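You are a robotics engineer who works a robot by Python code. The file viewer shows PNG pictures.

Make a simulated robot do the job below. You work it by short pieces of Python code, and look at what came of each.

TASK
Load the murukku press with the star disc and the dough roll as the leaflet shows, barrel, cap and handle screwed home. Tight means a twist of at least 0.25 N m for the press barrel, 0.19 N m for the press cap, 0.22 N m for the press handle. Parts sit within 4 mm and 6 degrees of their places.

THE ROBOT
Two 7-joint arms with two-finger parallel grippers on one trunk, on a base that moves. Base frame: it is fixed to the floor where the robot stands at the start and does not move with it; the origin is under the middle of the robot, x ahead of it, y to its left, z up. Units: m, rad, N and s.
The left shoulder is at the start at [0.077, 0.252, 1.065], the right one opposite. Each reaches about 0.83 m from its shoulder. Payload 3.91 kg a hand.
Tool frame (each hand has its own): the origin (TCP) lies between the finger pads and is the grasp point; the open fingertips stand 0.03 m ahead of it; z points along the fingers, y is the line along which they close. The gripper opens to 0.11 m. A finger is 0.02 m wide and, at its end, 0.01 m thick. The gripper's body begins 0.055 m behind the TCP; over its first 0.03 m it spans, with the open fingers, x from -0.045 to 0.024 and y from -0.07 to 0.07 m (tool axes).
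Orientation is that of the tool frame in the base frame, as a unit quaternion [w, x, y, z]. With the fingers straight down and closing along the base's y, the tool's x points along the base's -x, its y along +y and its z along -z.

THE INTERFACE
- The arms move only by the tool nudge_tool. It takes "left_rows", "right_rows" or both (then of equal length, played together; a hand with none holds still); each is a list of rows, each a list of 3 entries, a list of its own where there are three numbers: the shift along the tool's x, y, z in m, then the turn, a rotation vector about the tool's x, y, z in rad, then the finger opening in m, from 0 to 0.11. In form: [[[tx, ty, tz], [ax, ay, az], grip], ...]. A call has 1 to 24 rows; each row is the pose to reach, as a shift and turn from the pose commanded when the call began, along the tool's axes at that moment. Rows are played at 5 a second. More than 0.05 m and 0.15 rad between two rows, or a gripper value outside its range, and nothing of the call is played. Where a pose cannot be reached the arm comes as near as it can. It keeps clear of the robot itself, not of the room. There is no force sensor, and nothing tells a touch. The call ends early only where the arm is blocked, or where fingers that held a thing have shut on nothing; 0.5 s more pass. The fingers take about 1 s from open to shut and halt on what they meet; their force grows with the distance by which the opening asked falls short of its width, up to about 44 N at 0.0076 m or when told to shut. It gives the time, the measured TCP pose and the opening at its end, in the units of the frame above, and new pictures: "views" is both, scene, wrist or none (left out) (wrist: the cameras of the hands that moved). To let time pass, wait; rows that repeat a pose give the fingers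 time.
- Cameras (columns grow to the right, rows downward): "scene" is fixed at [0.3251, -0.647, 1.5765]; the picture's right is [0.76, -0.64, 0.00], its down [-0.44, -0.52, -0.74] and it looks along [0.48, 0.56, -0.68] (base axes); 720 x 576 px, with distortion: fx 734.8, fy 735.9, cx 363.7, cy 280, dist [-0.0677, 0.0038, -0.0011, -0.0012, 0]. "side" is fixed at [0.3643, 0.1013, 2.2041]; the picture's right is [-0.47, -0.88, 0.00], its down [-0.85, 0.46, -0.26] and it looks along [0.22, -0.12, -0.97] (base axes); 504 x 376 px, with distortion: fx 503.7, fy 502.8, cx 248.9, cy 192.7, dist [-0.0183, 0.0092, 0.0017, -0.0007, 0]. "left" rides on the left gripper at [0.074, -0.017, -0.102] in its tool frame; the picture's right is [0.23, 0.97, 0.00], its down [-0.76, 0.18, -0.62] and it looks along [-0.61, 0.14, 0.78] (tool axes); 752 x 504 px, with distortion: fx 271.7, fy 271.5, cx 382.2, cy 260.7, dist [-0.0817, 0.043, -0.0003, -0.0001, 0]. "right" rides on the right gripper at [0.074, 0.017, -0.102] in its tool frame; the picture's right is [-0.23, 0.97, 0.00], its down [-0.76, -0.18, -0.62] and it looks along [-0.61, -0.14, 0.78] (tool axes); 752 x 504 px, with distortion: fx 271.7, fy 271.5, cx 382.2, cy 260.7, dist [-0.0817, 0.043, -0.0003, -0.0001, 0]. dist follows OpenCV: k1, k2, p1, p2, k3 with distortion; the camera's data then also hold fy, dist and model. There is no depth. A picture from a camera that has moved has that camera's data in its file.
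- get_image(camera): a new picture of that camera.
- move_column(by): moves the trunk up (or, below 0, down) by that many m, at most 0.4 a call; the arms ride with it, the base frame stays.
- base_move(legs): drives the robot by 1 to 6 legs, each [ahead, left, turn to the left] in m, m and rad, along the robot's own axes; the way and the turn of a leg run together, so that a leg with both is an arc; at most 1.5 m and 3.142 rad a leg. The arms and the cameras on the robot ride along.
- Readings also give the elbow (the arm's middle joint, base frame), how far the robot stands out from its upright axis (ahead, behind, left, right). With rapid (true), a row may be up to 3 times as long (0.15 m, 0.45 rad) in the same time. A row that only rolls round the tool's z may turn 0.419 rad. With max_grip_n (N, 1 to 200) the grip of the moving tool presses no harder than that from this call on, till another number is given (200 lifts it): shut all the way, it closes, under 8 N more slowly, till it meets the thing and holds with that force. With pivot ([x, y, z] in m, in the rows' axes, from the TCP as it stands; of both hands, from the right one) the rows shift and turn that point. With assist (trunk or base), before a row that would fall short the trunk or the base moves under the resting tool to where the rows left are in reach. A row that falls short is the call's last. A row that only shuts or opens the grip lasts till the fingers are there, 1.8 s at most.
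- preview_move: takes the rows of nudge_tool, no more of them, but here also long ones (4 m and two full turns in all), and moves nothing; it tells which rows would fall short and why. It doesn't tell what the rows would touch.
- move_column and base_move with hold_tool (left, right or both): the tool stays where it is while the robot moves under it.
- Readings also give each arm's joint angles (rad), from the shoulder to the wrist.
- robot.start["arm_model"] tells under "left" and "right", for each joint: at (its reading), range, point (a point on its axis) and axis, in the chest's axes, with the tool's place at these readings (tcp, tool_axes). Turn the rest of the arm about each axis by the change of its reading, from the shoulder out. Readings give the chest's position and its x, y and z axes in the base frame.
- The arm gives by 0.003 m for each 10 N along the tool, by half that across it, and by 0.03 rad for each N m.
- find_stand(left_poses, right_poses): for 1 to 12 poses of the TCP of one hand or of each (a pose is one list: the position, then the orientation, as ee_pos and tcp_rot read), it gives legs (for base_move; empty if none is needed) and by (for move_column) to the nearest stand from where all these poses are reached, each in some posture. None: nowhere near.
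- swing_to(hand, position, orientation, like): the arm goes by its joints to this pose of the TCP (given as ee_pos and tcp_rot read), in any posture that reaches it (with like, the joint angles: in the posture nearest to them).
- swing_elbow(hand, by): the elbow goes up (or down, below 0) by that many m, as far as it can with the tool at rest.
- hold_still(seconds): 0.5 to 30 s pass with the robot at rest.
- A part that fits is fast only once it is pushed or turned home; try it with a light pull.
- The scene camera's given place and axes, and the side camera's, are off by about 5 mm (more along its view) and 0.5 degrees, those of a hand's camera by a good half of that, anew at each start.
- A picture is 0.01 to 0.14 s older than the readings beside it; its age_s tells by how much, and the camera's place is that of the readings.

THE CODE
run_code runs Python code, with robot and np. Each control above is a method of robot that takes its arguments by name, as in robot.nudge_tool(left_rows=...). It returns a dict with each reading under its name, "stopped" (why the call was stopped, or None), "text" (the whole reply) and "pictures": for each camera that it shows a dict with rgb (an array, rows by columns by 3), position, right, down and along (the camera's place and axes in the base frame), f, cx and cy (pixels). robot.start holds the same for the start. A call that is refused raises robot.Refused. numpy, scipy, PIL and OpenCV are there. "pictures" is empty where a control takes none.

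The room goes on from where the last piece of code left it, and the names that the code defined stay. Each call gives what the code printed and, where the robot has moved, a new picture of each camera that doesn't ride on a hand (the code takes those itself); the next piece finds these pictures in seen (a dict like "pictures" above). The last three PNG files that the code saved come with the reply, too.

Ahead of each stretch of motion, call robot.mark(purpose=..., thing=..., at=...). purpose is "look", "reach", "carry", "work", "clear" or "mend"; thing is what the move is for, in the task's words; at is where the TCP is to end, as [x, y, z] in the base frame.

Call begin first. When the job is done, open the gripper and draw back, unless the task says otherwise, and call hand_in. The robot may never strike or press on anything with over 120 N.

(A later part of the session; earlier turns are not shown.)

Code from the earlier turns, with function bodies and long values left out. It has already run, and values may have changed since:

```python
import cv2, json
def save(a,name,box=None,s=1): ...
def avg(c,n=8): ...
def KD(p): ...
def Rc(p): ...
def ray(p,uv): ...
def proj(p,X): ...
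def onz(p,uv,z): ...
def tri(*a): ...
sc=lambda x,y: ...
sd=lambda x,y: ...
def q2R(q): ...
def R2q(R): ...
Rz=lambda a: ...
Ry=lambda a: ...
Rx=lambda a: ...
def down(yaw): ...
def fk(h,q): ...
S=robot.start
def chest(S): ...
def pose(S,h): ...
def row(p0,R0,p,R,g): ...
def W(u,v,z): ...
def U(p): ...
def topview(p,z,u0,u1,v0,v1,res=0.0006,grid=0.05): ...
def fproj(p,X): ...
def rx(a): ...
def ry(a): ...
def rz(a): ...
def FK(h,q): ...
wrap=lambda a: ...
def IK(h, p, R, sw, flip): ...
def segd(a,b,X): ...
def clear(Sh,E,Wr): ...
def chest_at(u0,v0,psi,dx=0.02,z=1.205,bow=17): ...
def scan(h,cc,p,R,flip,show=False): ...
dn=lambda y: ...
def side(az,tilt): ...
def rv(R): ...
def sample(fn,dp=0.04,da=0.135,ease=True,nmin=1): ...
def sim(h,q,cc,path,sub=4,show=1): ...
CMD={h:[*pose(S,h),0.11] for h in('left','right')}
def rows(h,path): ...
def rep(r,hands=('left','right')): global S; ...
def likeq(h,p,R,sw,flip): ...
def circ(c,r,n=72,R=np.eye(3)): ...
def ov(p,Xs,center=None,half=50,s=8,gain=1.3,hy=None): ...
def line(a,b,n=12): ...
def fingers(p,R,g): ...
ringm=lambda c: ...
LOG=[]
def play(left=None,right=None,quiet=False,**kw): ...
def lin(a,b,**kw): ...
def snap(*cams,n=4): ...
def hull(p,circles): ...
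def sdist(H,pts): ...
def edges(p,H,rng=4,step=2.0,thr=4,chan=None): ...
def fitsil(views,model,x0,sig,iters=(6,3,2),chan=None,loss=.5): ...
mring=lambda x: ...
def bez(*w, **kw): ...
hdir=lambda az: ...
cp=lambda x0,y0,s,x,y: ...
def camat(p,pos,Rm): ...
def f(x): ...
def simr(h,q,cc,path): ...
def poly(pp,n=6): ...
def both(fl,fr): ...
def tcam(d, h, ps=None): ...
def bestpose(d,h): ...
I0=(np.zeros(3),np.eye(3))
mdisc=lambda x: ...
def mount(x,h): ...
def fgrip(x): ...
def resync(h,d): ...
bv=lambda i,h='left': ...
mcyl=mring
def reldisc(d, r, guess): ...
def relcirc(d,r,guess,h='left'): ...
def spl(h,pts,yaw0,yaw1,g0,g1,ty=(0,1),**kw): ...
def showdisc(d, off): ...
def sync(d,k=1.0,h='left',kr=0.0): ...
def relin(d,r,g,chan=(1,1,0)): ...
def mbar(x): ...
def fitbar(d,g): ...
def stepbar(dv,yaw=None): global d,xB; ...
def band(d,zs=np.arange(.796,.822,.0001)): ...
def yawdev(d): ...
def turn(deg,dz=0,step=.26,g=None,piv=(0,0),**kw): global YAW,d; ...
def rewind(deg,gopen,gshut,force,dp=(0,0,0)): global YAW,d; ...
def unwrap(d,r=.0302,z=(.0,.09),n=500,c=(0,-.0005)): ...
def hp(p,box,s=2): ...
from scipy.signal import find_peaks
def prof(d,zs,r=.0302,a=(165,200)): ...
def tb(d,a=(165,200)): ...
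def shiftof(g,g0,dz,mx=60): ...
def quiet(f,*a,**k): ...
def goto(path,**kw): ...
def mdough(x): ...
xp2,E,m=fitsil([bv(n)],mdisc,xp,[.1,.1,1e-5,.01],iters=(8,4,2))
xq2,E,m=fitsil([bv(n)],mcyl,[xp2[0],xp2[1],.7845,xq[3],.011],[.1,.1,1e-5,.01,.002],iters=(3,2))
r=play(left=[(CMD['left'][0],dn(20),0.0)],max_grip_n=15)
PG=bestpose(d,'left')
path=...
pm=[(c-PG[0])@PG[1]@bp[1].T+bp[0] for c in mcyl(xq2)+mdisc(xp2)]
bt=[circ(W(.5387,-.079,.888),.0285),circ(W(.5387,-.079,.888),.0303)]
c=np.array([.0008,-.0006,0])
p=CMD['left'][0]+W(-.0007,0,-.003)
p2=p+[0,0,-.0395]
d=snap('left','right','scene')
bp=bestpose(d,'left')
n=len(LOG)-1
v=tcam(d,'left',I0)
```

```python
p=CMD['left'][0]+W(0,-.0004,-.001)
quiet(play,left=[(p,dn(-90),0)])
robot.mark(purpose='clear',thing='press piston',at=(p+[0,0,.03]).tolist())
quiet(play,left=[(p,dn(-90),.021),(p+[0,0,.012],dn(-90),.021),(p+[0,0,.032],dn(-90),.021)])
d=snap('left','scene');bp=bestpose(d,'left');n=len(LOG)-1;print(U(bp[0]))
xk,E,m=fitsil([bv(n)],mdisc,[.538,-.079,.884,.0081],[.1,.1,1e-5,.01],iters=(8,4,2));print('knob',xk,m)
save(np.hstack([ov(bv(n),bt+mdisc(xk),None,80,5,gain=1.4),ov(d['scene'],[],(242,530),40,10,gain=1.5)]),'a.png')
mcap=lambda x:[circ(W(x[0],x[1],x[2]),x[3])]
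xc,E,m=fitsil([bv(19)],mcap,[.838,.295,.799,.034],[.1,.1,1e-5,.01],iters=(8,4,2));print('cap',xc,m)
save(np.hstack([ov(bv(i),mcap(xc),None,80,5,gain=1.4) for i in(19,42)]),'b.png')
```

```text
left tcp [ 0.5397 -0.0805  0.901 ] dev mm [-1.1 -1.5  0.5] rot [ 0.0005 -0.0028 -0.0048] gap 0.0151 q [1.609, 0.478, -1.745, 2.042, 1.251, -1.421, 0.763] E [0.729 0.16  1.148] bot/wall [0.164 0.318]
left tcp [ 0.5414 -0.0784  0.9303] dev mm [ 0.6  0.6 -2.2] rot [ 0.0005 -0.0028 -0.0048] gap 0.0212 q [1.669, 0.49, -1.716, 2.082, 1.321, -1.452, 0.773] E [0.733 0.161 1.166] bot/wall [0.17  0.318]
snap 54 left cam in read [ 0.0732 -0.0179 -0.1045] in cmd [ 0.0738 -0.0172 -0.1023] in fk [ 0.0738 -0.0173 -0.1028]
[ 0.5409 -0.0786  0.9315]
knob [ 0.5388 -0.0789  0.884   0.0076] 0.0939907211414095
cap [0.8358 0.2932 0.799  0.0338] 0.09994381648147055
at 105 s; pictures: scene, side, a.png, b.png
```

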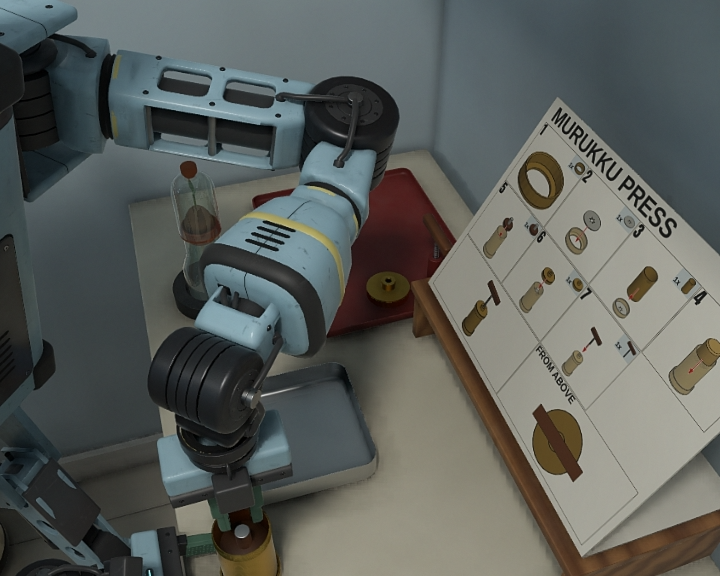

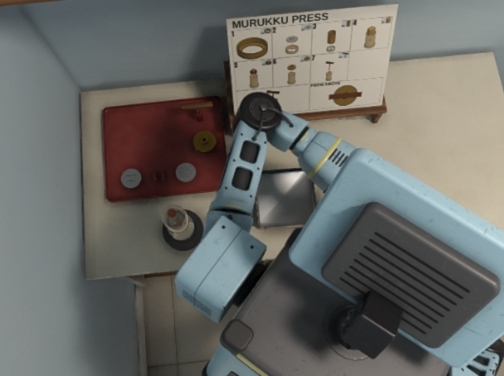

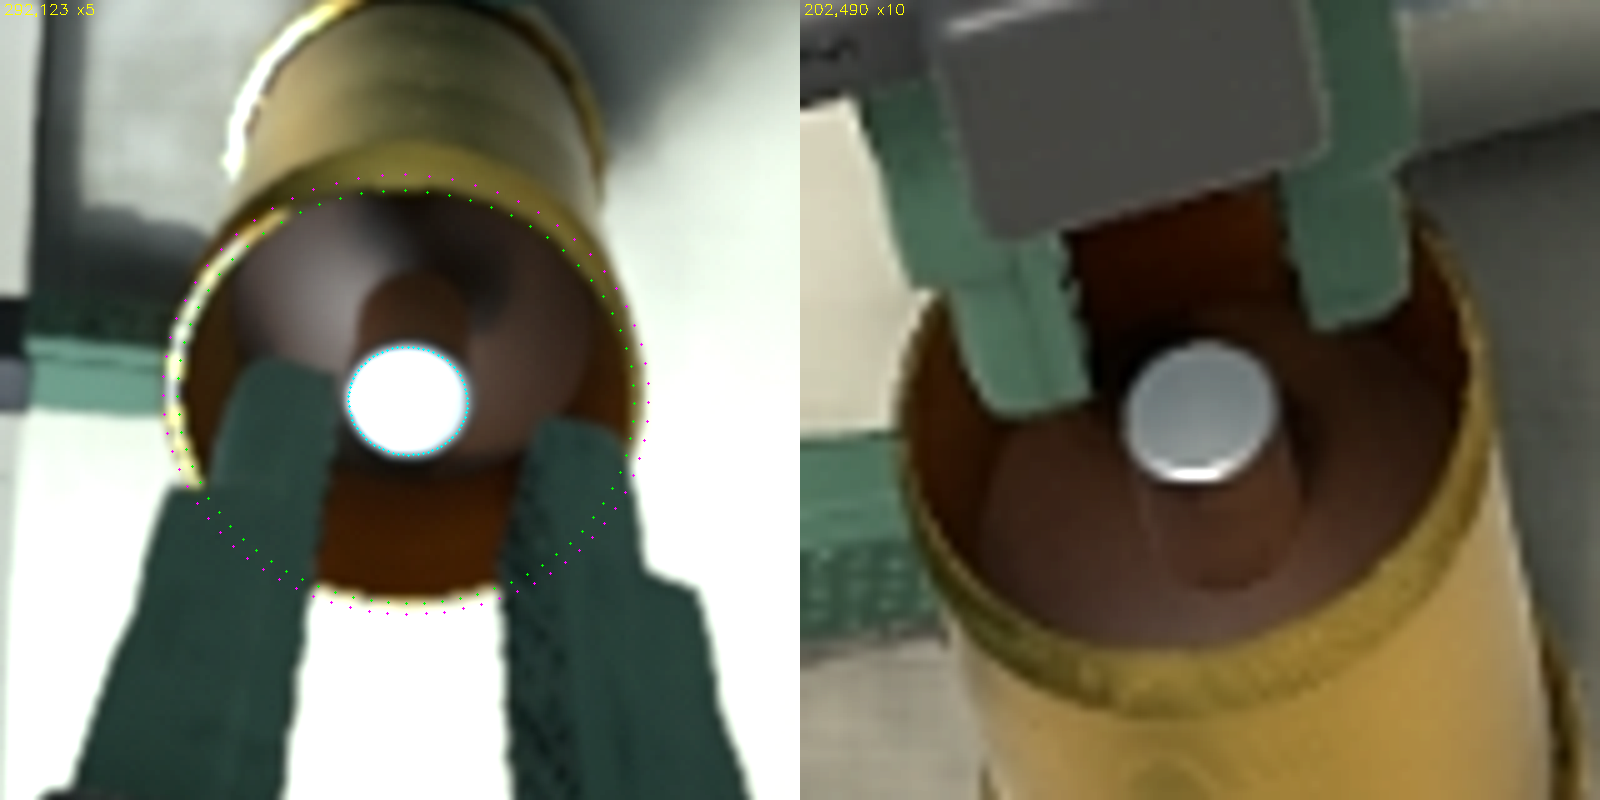

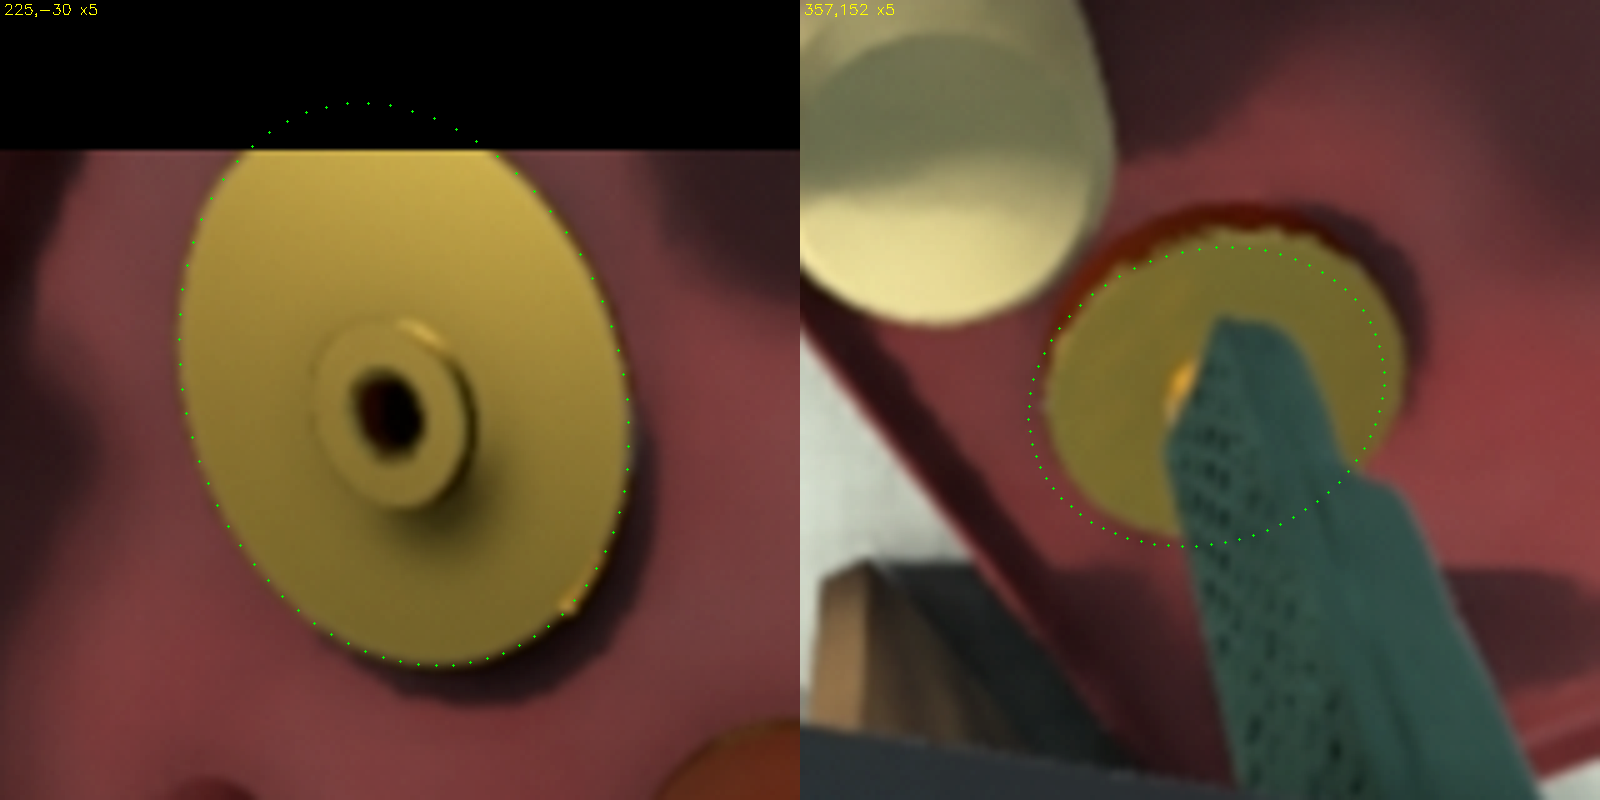

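```python
robot.mark(purpose='reach',thing='press cap',at=W(.836,.296,.8175).tolist())
path=spl('left',[(.55,-.065,1.0),(.68,.12,1.02),(.8,.3,1.02),(.835,.297,.95),(.835,.297,.865)],-90,-42,.021,.08,ty=(.05,.9),da=.14,dp=.045)
print([U(p[0]).round(3).tolist() for p in path])
goto(path);YAW=-42
d=snap('left','scene','side');bp=bestpose(d,'left');n=len(LOG)-1;print(U(bp[0]),U(rv(bp[1]@dn(YAW).T)))
xc,E,m=fitsil([bv(n)],mcap,[.836,.297,.799,.034],[.1,.1,1e-5,.01],iters=(8,4,2),chan=(0,-1,0));print('cap',xc,m)
hb=[line(W(.919,.26,.878),W(.919,.35,.878),20),line(W(.7,.243,.793),W(.95,.243,.793),30),line(W(.846,.215,.883),W(.846,.1,.883),20)]
save(ov(bv(n),mcap(xc)+hb+[fingers(W(xc[0],xc[1],.8175),dn(YAW),.083)],(400,170),260,3,hy=170,gain=1.4),'a.png')
```

```text
[[0.547, -0.069, 0.951], [0.569, -0.038, 0.972], [0.593, -0.003, 0.985], [0.618, 0.032, 0.993], [0.644, 0.068, 0.998], [0.669, 0.104, 1.001], [0.695, 0.139, 1.001], [0.722, 0.174, 0.998], [0.749, 0.209, 0.992], [0.776, 0.242, 0.981], [0.802, 0.271, 0.961], [0.824, 0.291, 0.929], [0.834, 0.297, 0.887], [0.835, 0.297, 0.865]]
14 [ 1.62  1.59 -1.87  1.78  1.45 -1.05  0.23] bot 0.116 wall 0.075 lim 0.14 err 0.000 [0.66 0.5  1.21]
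left tcp [0.8376 0.2961 0.8669] dev mm [ 2.6 -0.9  1.9] rot [-0.0003 -0.002  -0.0047] gap 0.0792 q [1.548, 1.583, -1.799, 1.784, 1.452, -1.058, 0.223] E [0.658 0.499 1.21 ] bot/wall [0.117 0.099]
snap 55 left cam in read [ 0.0741 -0.0186 -0.1016] in cmd [ 0.0718 -0.0173 -0.1034] in fk [ 0.0735 -0.0169 -0.1016]
[0.8364 0.2956 0.8665] [-0.0002 -0.0001 -0.0043]
cap [0.8353 0.2967 0.799  0.034 ] 0.29557060037265614
at 108 s; pictures: scene, side, a.png
```

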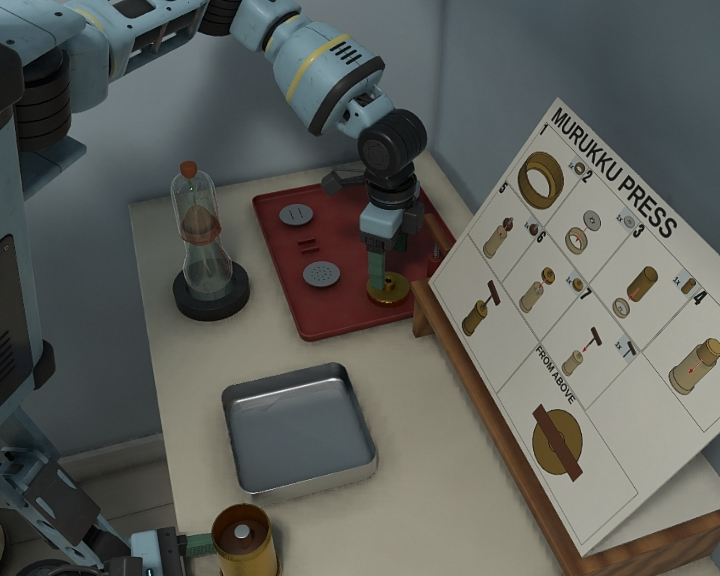

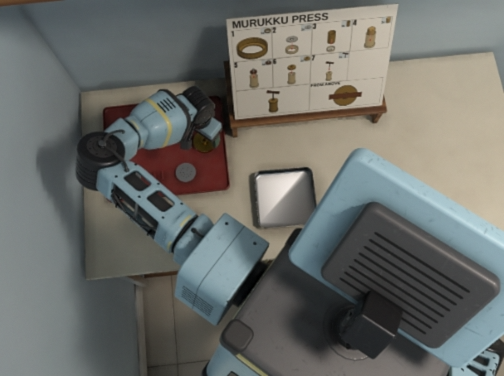

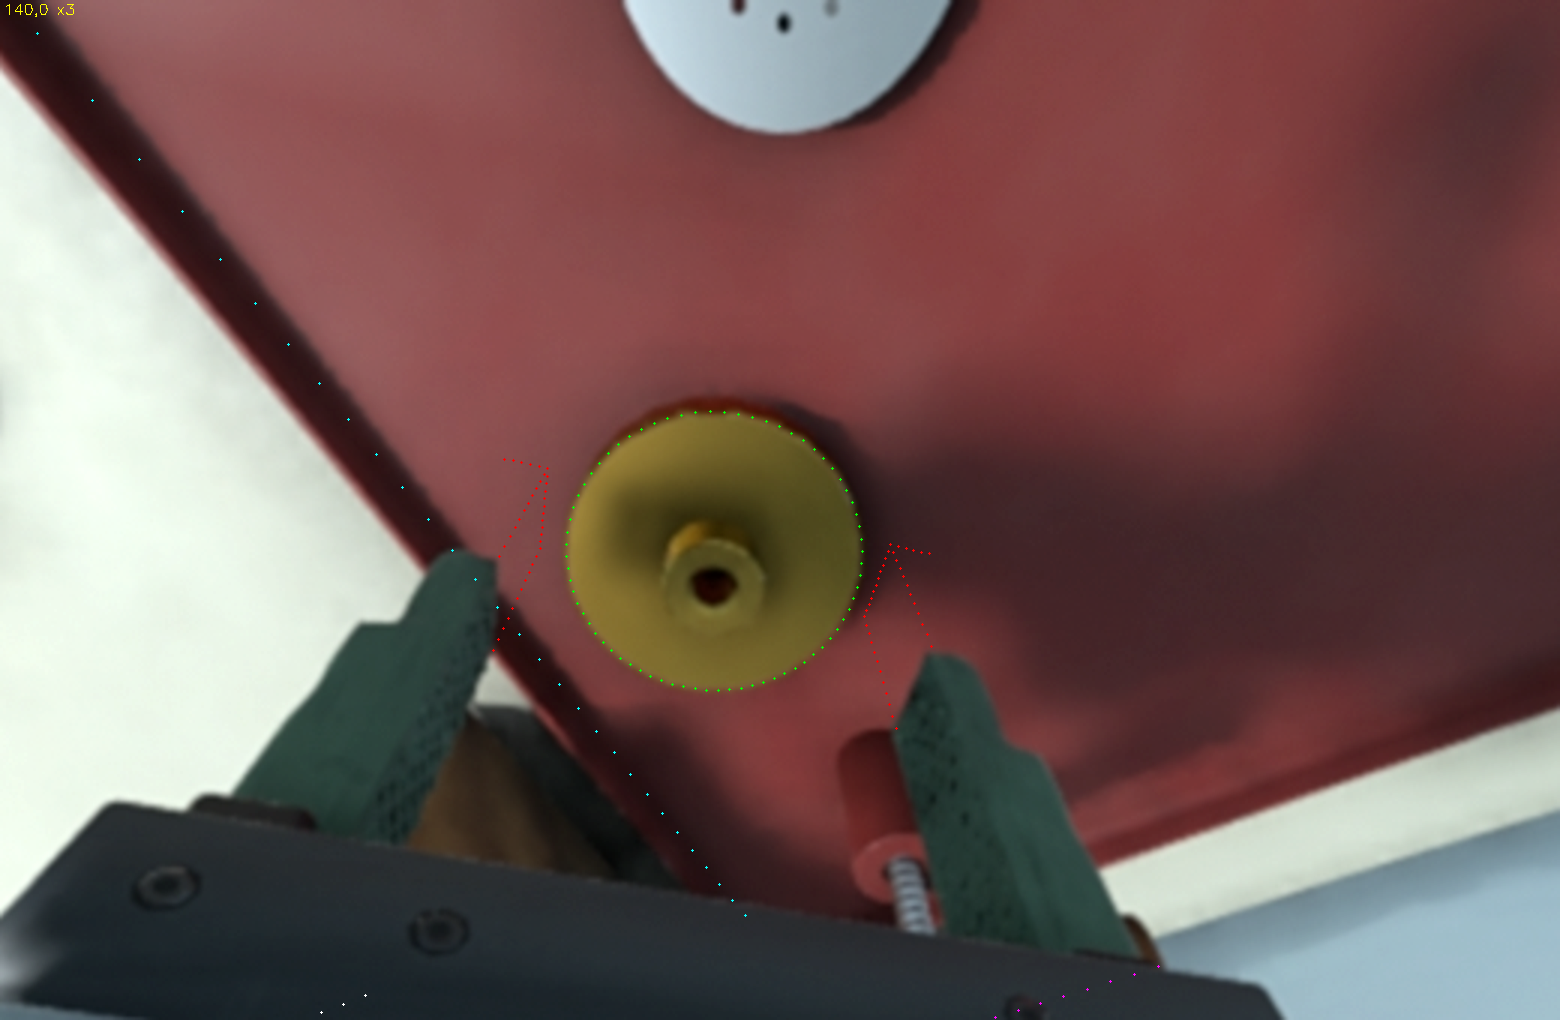

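```python
sync(d,.6);p=W(xc[0],xc[1],.8175)
goto(bez(CMD['left'],(p+[0,0,.025],dn(YAW),.08),(p,dn(YAW),.08),dp=.02))
d=snap('left','scene');bp=bestpose(d,'left');n=len(LOG)-1;print(U(bp[0]),U(rv(bp[1]@dn(YAW).T)))
def relcap(d,g=(0,0,.0185),tilt=False):
    mm=lambda x:[circ(x[:3],x[3],R=cv2.Rodrigues(np.array([x[4],x[5],0]))[0])]
    x,E,m=fitsil([tcam(d,'left',I0)],mm,[*g,.034,0,0],[.1,.1,.1,1e-5]+[1 if tilt else 1e-5]*2,iters=(8,4,2),chan=(0,-1,0));return x,m
x,m=relcap(d);print(x,m)
assert np.abs(x[:2]).max()<.004 and abs(x[2]-.0185)<.003
p=CMD['left'][0]+dn(YAW)@[x[0]*.7,x[1]*.7,0]
quiet(play,left=[(p,dn(YAW),.075),(p,dn(YAW),.045)],max_grip_n=22)
d=snap('left');CG=bestpose(d,'left');xcap,m=relcap(d,tilt=True);print(xcap,m,U(CG[0]),U(rv(CG[1]@dn(YAW).T)))
save(ov(tcam(d,'left',I0),[circ(xcap[:3],.034),circ(xcap[:3]+[0,0,.0145],.034),circ(xcap[:3]-[0,0,.011],.0115),circ(xcap[:3]-[0,0,.011],.005)],None,80,6,gain=1.4),'a.png')
```

```text
4 [ 1.47  1.5  -1.87  1.69  1.44 -0.92  0.23] bot 0.106 wall 0.101 lim 0.70 err 0.000 [0.67 0.48 1.2 ]
left tcp [0.8362 0.2972 0.8187] dev mm [0.8 0.5 1.2] rot [-0.0003 -0.002  -0.0047] gap 0.0792 q [1.457, 1.506, -1.847, 1.696, 1.44, -0.918, 0.23] E [0.675 0.482 1.197] bot/wall [0.106 0.115]
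snap 56 left cam in read [ 0.0757 -0.0176 -0.1001] in cmd [ 0.0757 -0.0164 -0.1012] in fk [ 0.0747 -0.0174 -0.1007]
[0.8351 0.2979 0.8176] [ 0.0004 -0.0006 -0.0042]
[-0.0005 -0.001   0.0176  0.034   0.     -0.    ] 0.29064663905586485
left tcp [0.8343 0.2971 0.8178] dev mm [-0.8  1.2  0.3] rot [-0.0023 -0.0016 -0.0047] gap 0.0667 q [1.457, 1.504, -1.847, 1.698, 1.44, -0.918, 0.234] E [0.675 0.482 1.196] bot/wall [0.106 0.116]
snap 57 left cam in read [ 0.0706 -0.0171 -0.1026] in cmd [ 0.0724 -0.0164 -0.1027] in fk [ 0.0716 -0.0167 -0.1023]
[-0.0003  0.      0.0185  0.034   0.021  -0.0234] 0.1922918706989094 [0.8349 0.2963 0.8178] [-0.0012  0.0003 -0.0043]
at 111 s; pictures: scene, side, a.png
```

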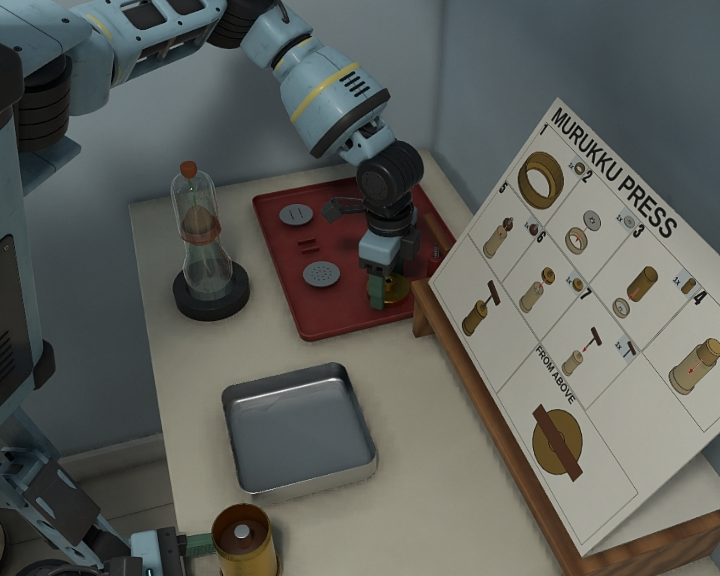

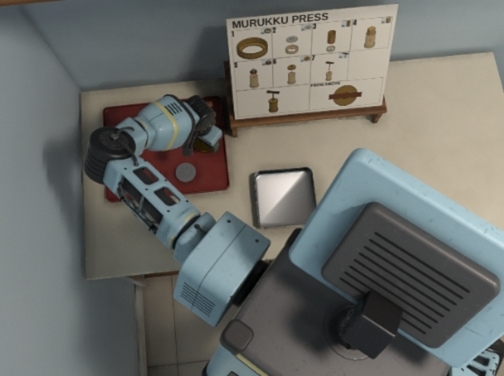

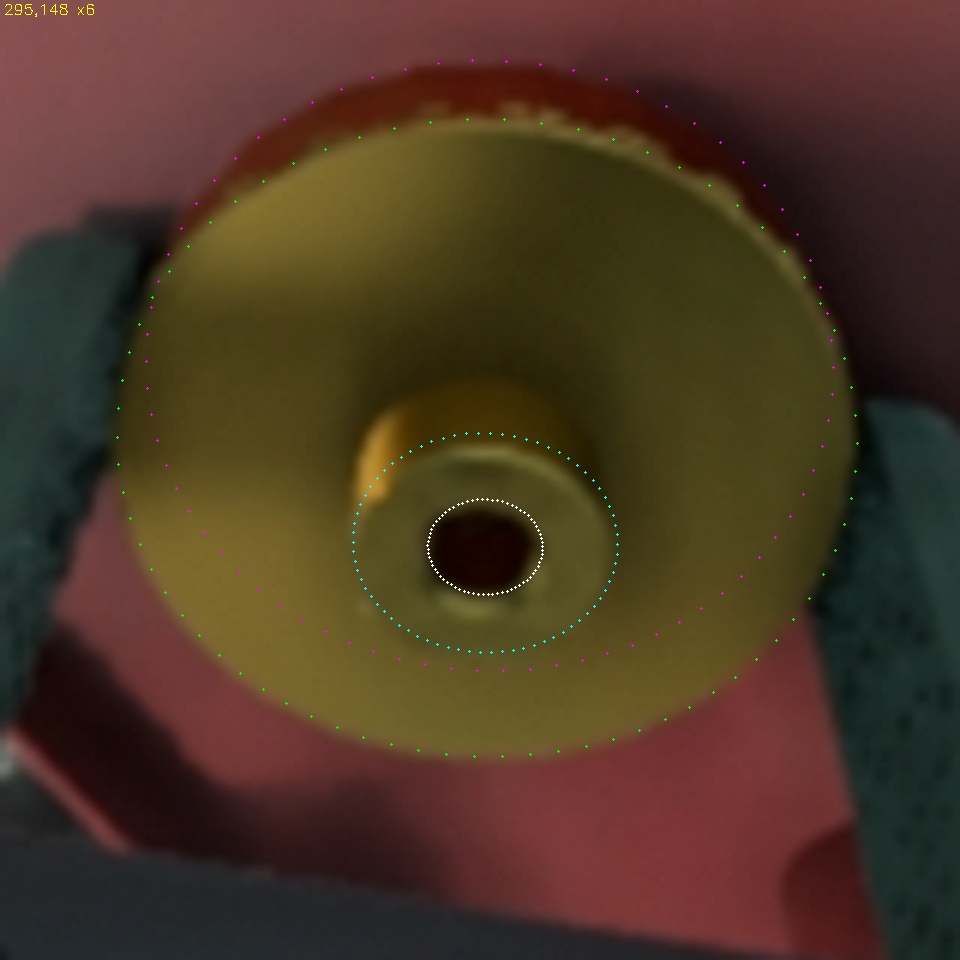

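```python
robot.mark(purpose='carry',thing='press cap',at=W(.537,-.081,.912).tolist())
path=spl('left',[(.835,.297,.97),(.8,.3,1.02),(.68,.12,1.02),(.545,-.07,1.01),(.5375,-.081,.934)],-42,25,.045,.045,ty=(.2,.97),da=.14,dp=.045)
goto(path);YAW=25.
d=snap('left','right','scene');bp=bestpose(d,'left');n=len(LOG)-1;print(U(bp[0]),U(rv(bp[1]@dn(YAW).T)),*yawdev(d))
capm=lambda ps:[circ(ps[0]+ps[1]@[0,-.0002,z],r,R=ps[1]) for z,r in((.0185,.034),(.033,.034),(.0055,.0045))]
bt=[circ(W(.5375,-.081,.888),.0303),circ(W(.5375,-.081,.876),.0303),circ(W(.5375,-.081,.799),.034)]
save(ov(bv(n),bt+capm(bp),(378,205),85,7,gain=1.2),'a.png')
save(ov(d['scene'],bt[:2]+capm(bp),None,50,8,gain=1.4),'b.png')
save(ov(d['right'],[],(320,45),160,4,hy=45),'c.png')
```

```text
15 [ 1.59  0.49 -1.63  2.08  1.29 -1.53  2.77] bot 0.111 wall 0.076 lim 0.14 err 0.000 [0.73 0.16 1.14]
left tcp [ 0.5322 -0.0791  0.9306] dev mm [-5.3  1.9 -3.4] rot [ 0.0042 -0.0047 -0.0041] gap 0.0667 q [1.637, 0.471, -1.695, 2.086, 1.304, -1.482, 2.801] E [0.73  0.152 1.156] bot/wall [0.17  0.318]
snap 58 left cam in read [ 0.0735 -0.0168 -0.1016] in cmd [ 0.0782 -0.0128 -0.0977] in fk [ 0.0733 -0.0166 -0.1017]
snap 58 right cam in read [ 0.0735  0.0161 -0.1034] in cmd [ 0.073   0.0168 -0.0997] in fk [ 0.0731  0.015  -0.1025]
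[ 0.532  -0.0792  0.9302] [ 0.0037 -0.0037 -0.0038] [-5.5  1.8 -3.8] [ 0.0037 -0.0037 -0.0038] [ 2.6 -0.9 -1.3] [ 0.0002  0.0035 -0.002 ]
at 114 s; pictures: scene, side, a.png, b.png, c.png
```

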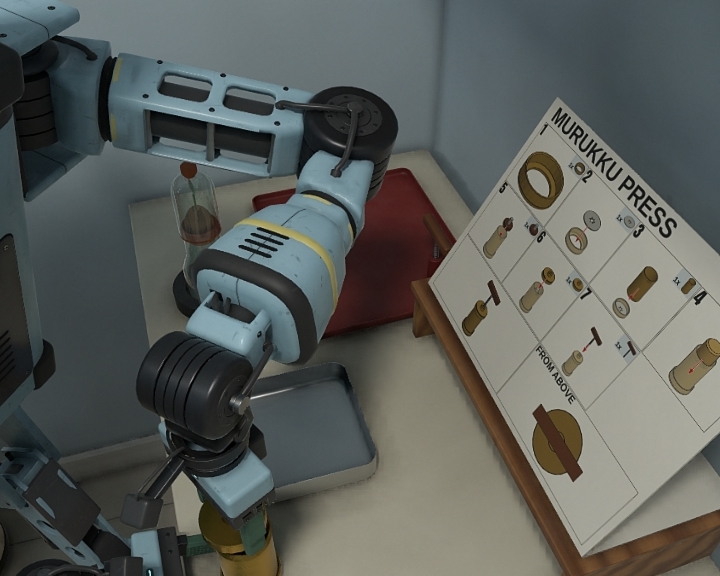

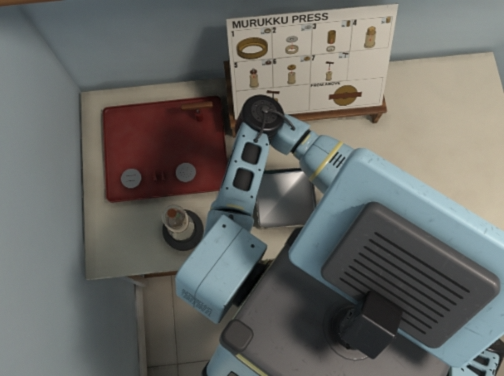

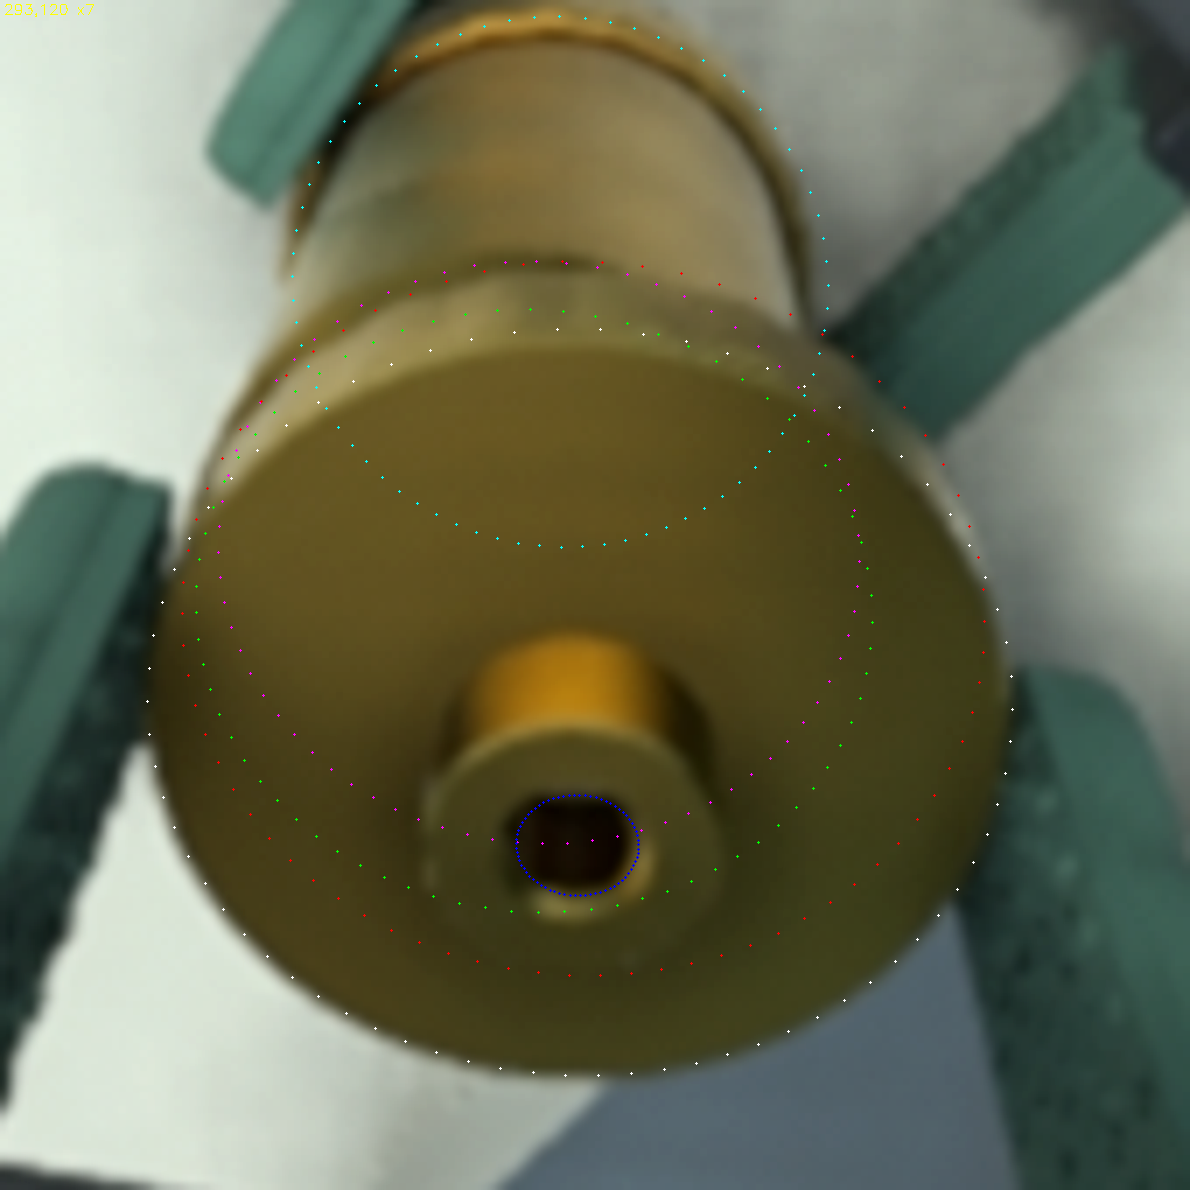

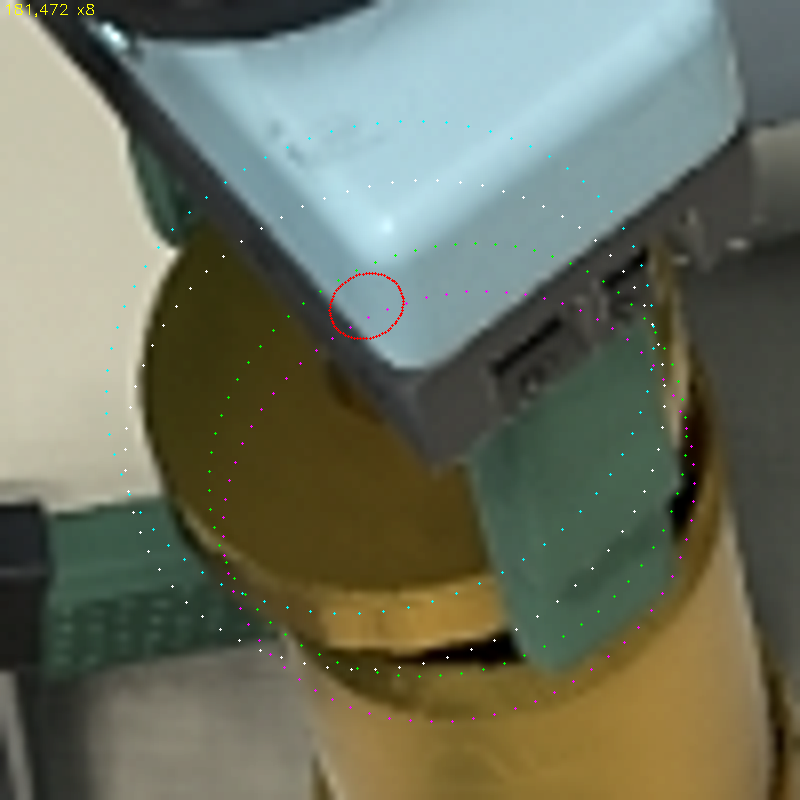

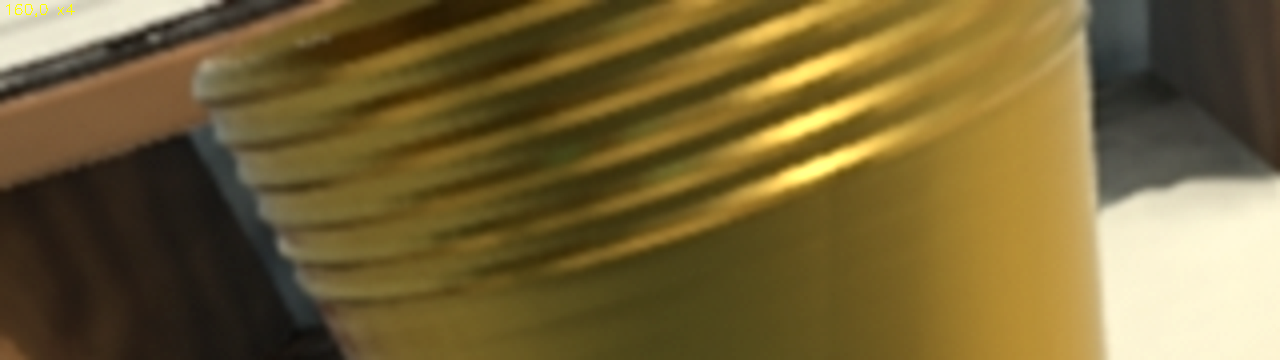

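```python
p=CMD['left'][0]+W(.0038,-.0022,-.007)
quiet(play,left=[(p+[0,0,.003],dn(YAW),.045),(p,dn(YAW),.045)])
d=snap('left','right','scene');bp=bestpose(d,'left');n=len(LOG)-1;print(U(bp[0]),U(rv(bp[1]@dn(YAW).T)))
def capcheck(d):
    bp=bestpose(d,'left');c=U(bp[0]+bp[1]@[-.0003,-.0002,.033])
    bt=[circ(W(c[0],c[1],z),r) for z,r in((.888,.0303),(.876,.0303),(.85,.030),(.799,.030))]
    save(ov(tcam(d,'left',bp),bt+capm(bp)[:2],(378,185),70,9,hy=65,gain=1.3),'a.png')
    save(ov(d['scene'],[m+W(.0038,-.0003,0) for m in bt[:3]+capm(bp)[:2]],(240,530),45,10,gain=1.4),'b.png')
    save(ov(d['right'],[],(320,45),160,4,hy=45),'c.png')
capcheck(d)
```

```text
left tcp [ 0.539  -0.0815  0.926 ] dev mm [-2.3  1.7 -1. ] rot [ 0.0042 -0.0047 -0.0041] gap 0.0667 q [1.63, 0.475, -1.698, 2.063, 1.297, -1.471, 2.775] E [0.728 0.156 1.156] bot/wall [0.169 0.318]
snap 59 left cam in read [ 0.074  -0.0182 -0.1021] in cmd [ 0.0761 -0.0156 -0.1006] in fk [ 0.0728 -0.0176 -0.1025]
snap 59 right cam in read [ 0.0733  0.0163 -0.1034] in cmd [ 0.073   0.0168 -0.0997] in fk [ 0.0731  0.0151 -0.1024]
[ 0.5386 -0.0825  0.9255] [ 0.0027 -0.0028 -0.0049]
at 115 s; pictures: scene, side, a.png, b.png, c.png
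```

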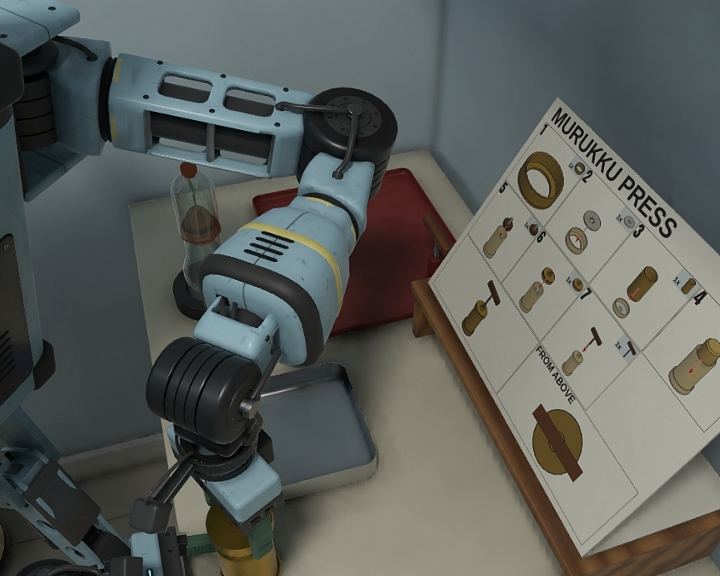

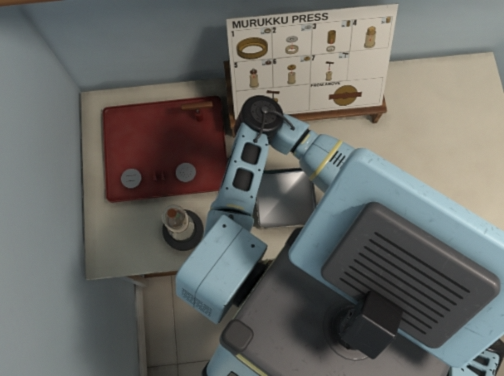

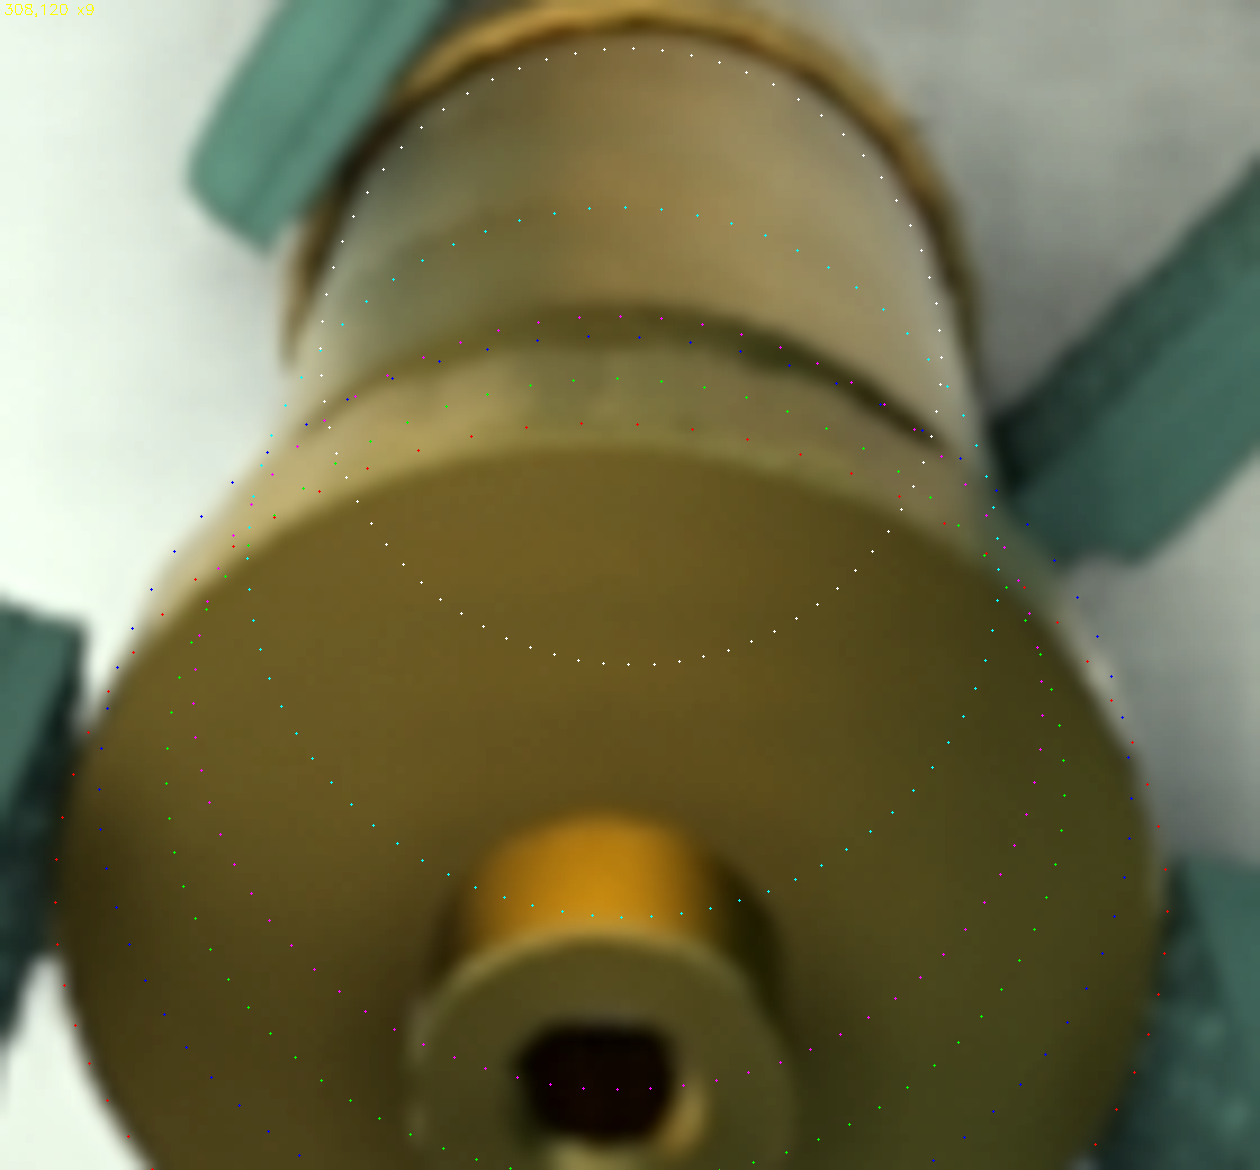

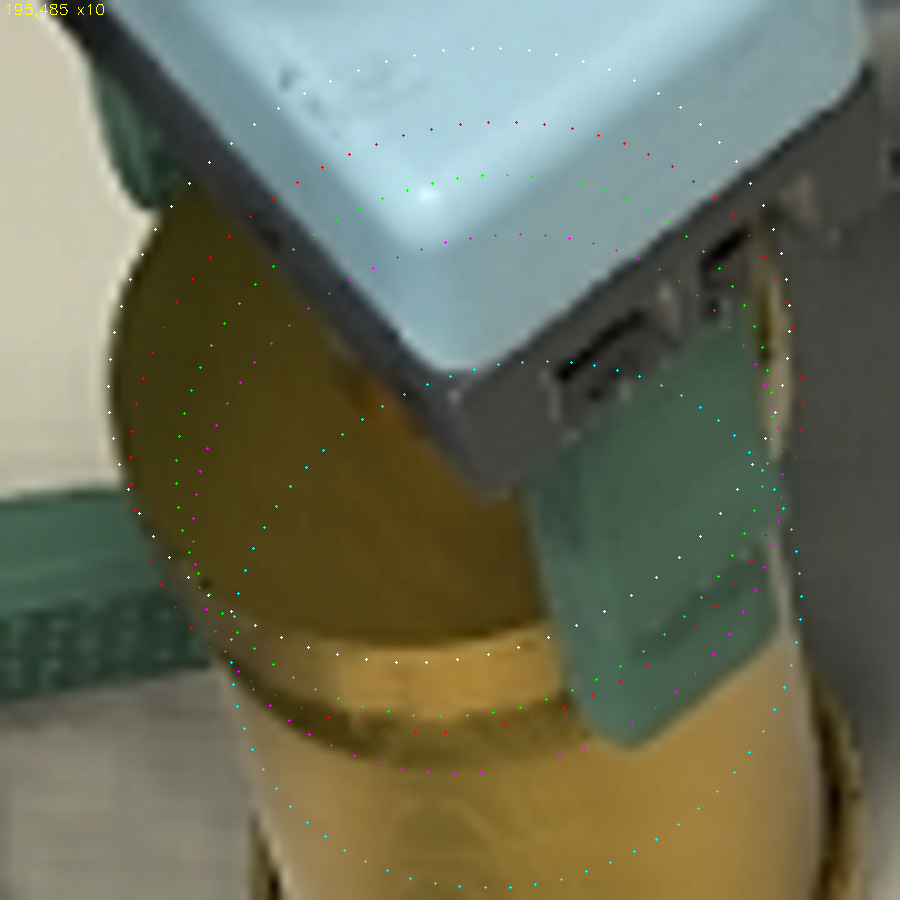

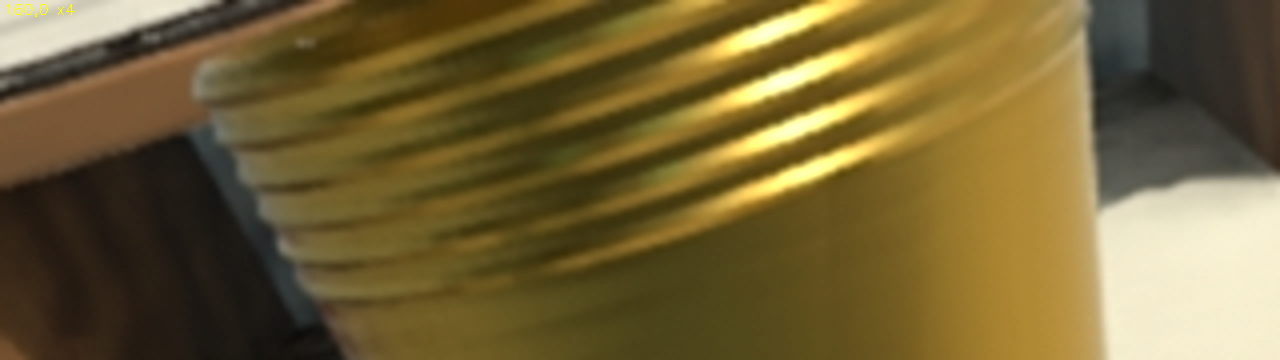

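```python
zc=np.arange(.870,.892,.00005)
def capz(d):
    g=prof(d,zc,r=.0335,a=(172,196));dg=np.gradient(g);k=np.argsort(-np.abs(dg));ks,_=find_peaks(np.abs(dg),height=np.abs(dg).max()*.6,distance=10);return [(round(float(zc[i]),5),round(float(dg[i]),1)) for i in ks]
p=CMD['left'][0]+W(-.0007,-.0005,-.002)
quiet(play,left=[(p,dn(YAW),.045)]+[(p+[0,0,-z],dn(YAW),.045) for z in(.003,.006,.0085)])
d=snap('left','right','scene');bp=bestpose(d,'left');print(U(bp[0]),*yawdev(d),capz(d));capcheck(d)
```

```text
left tcp [ 0.5371 -0.0825  0.9167] dev mm [-3.5  1.2  0.2] rot [ 0.0061 -0.0039 -0.0061] gap 0.0667 q [1.614, 0.469, -1.709, 2.047, 1.278, -1.463, 2.772] E [0.728 0.158 1.149] bot/wall [0.167 0.318]
snap 60 left cam in read [ 0.072  -0.0169 -0.1023] in cmd [ 0.0754 -0.0143 -0.102 ] in fk [ 0.0725 -0.0154 -0.1031]
snap 60 right cam in read [ 0.0733  0.0163 -0.1035] in cmd [ 0.0729  0.0168 -0.0998] in fk [ 0.0731  0.0151 -0.1025]
[ 0.5379 -0.0827  0.9163] [-2.7  1.  -0.2] [ 0.0051 -0.0037 -0.0044] [ 2.5 -0.9 -1.3] [ 0.0006  0.0042 -0.0026] [(0.8818, -7.1), (0.88315, 7.5), (0.88375, -11.8), (0.8851, 7.6), (0.8857, -7.1)]
at 116 s; pictures: scene, side, a.png, b.png, c.png
```

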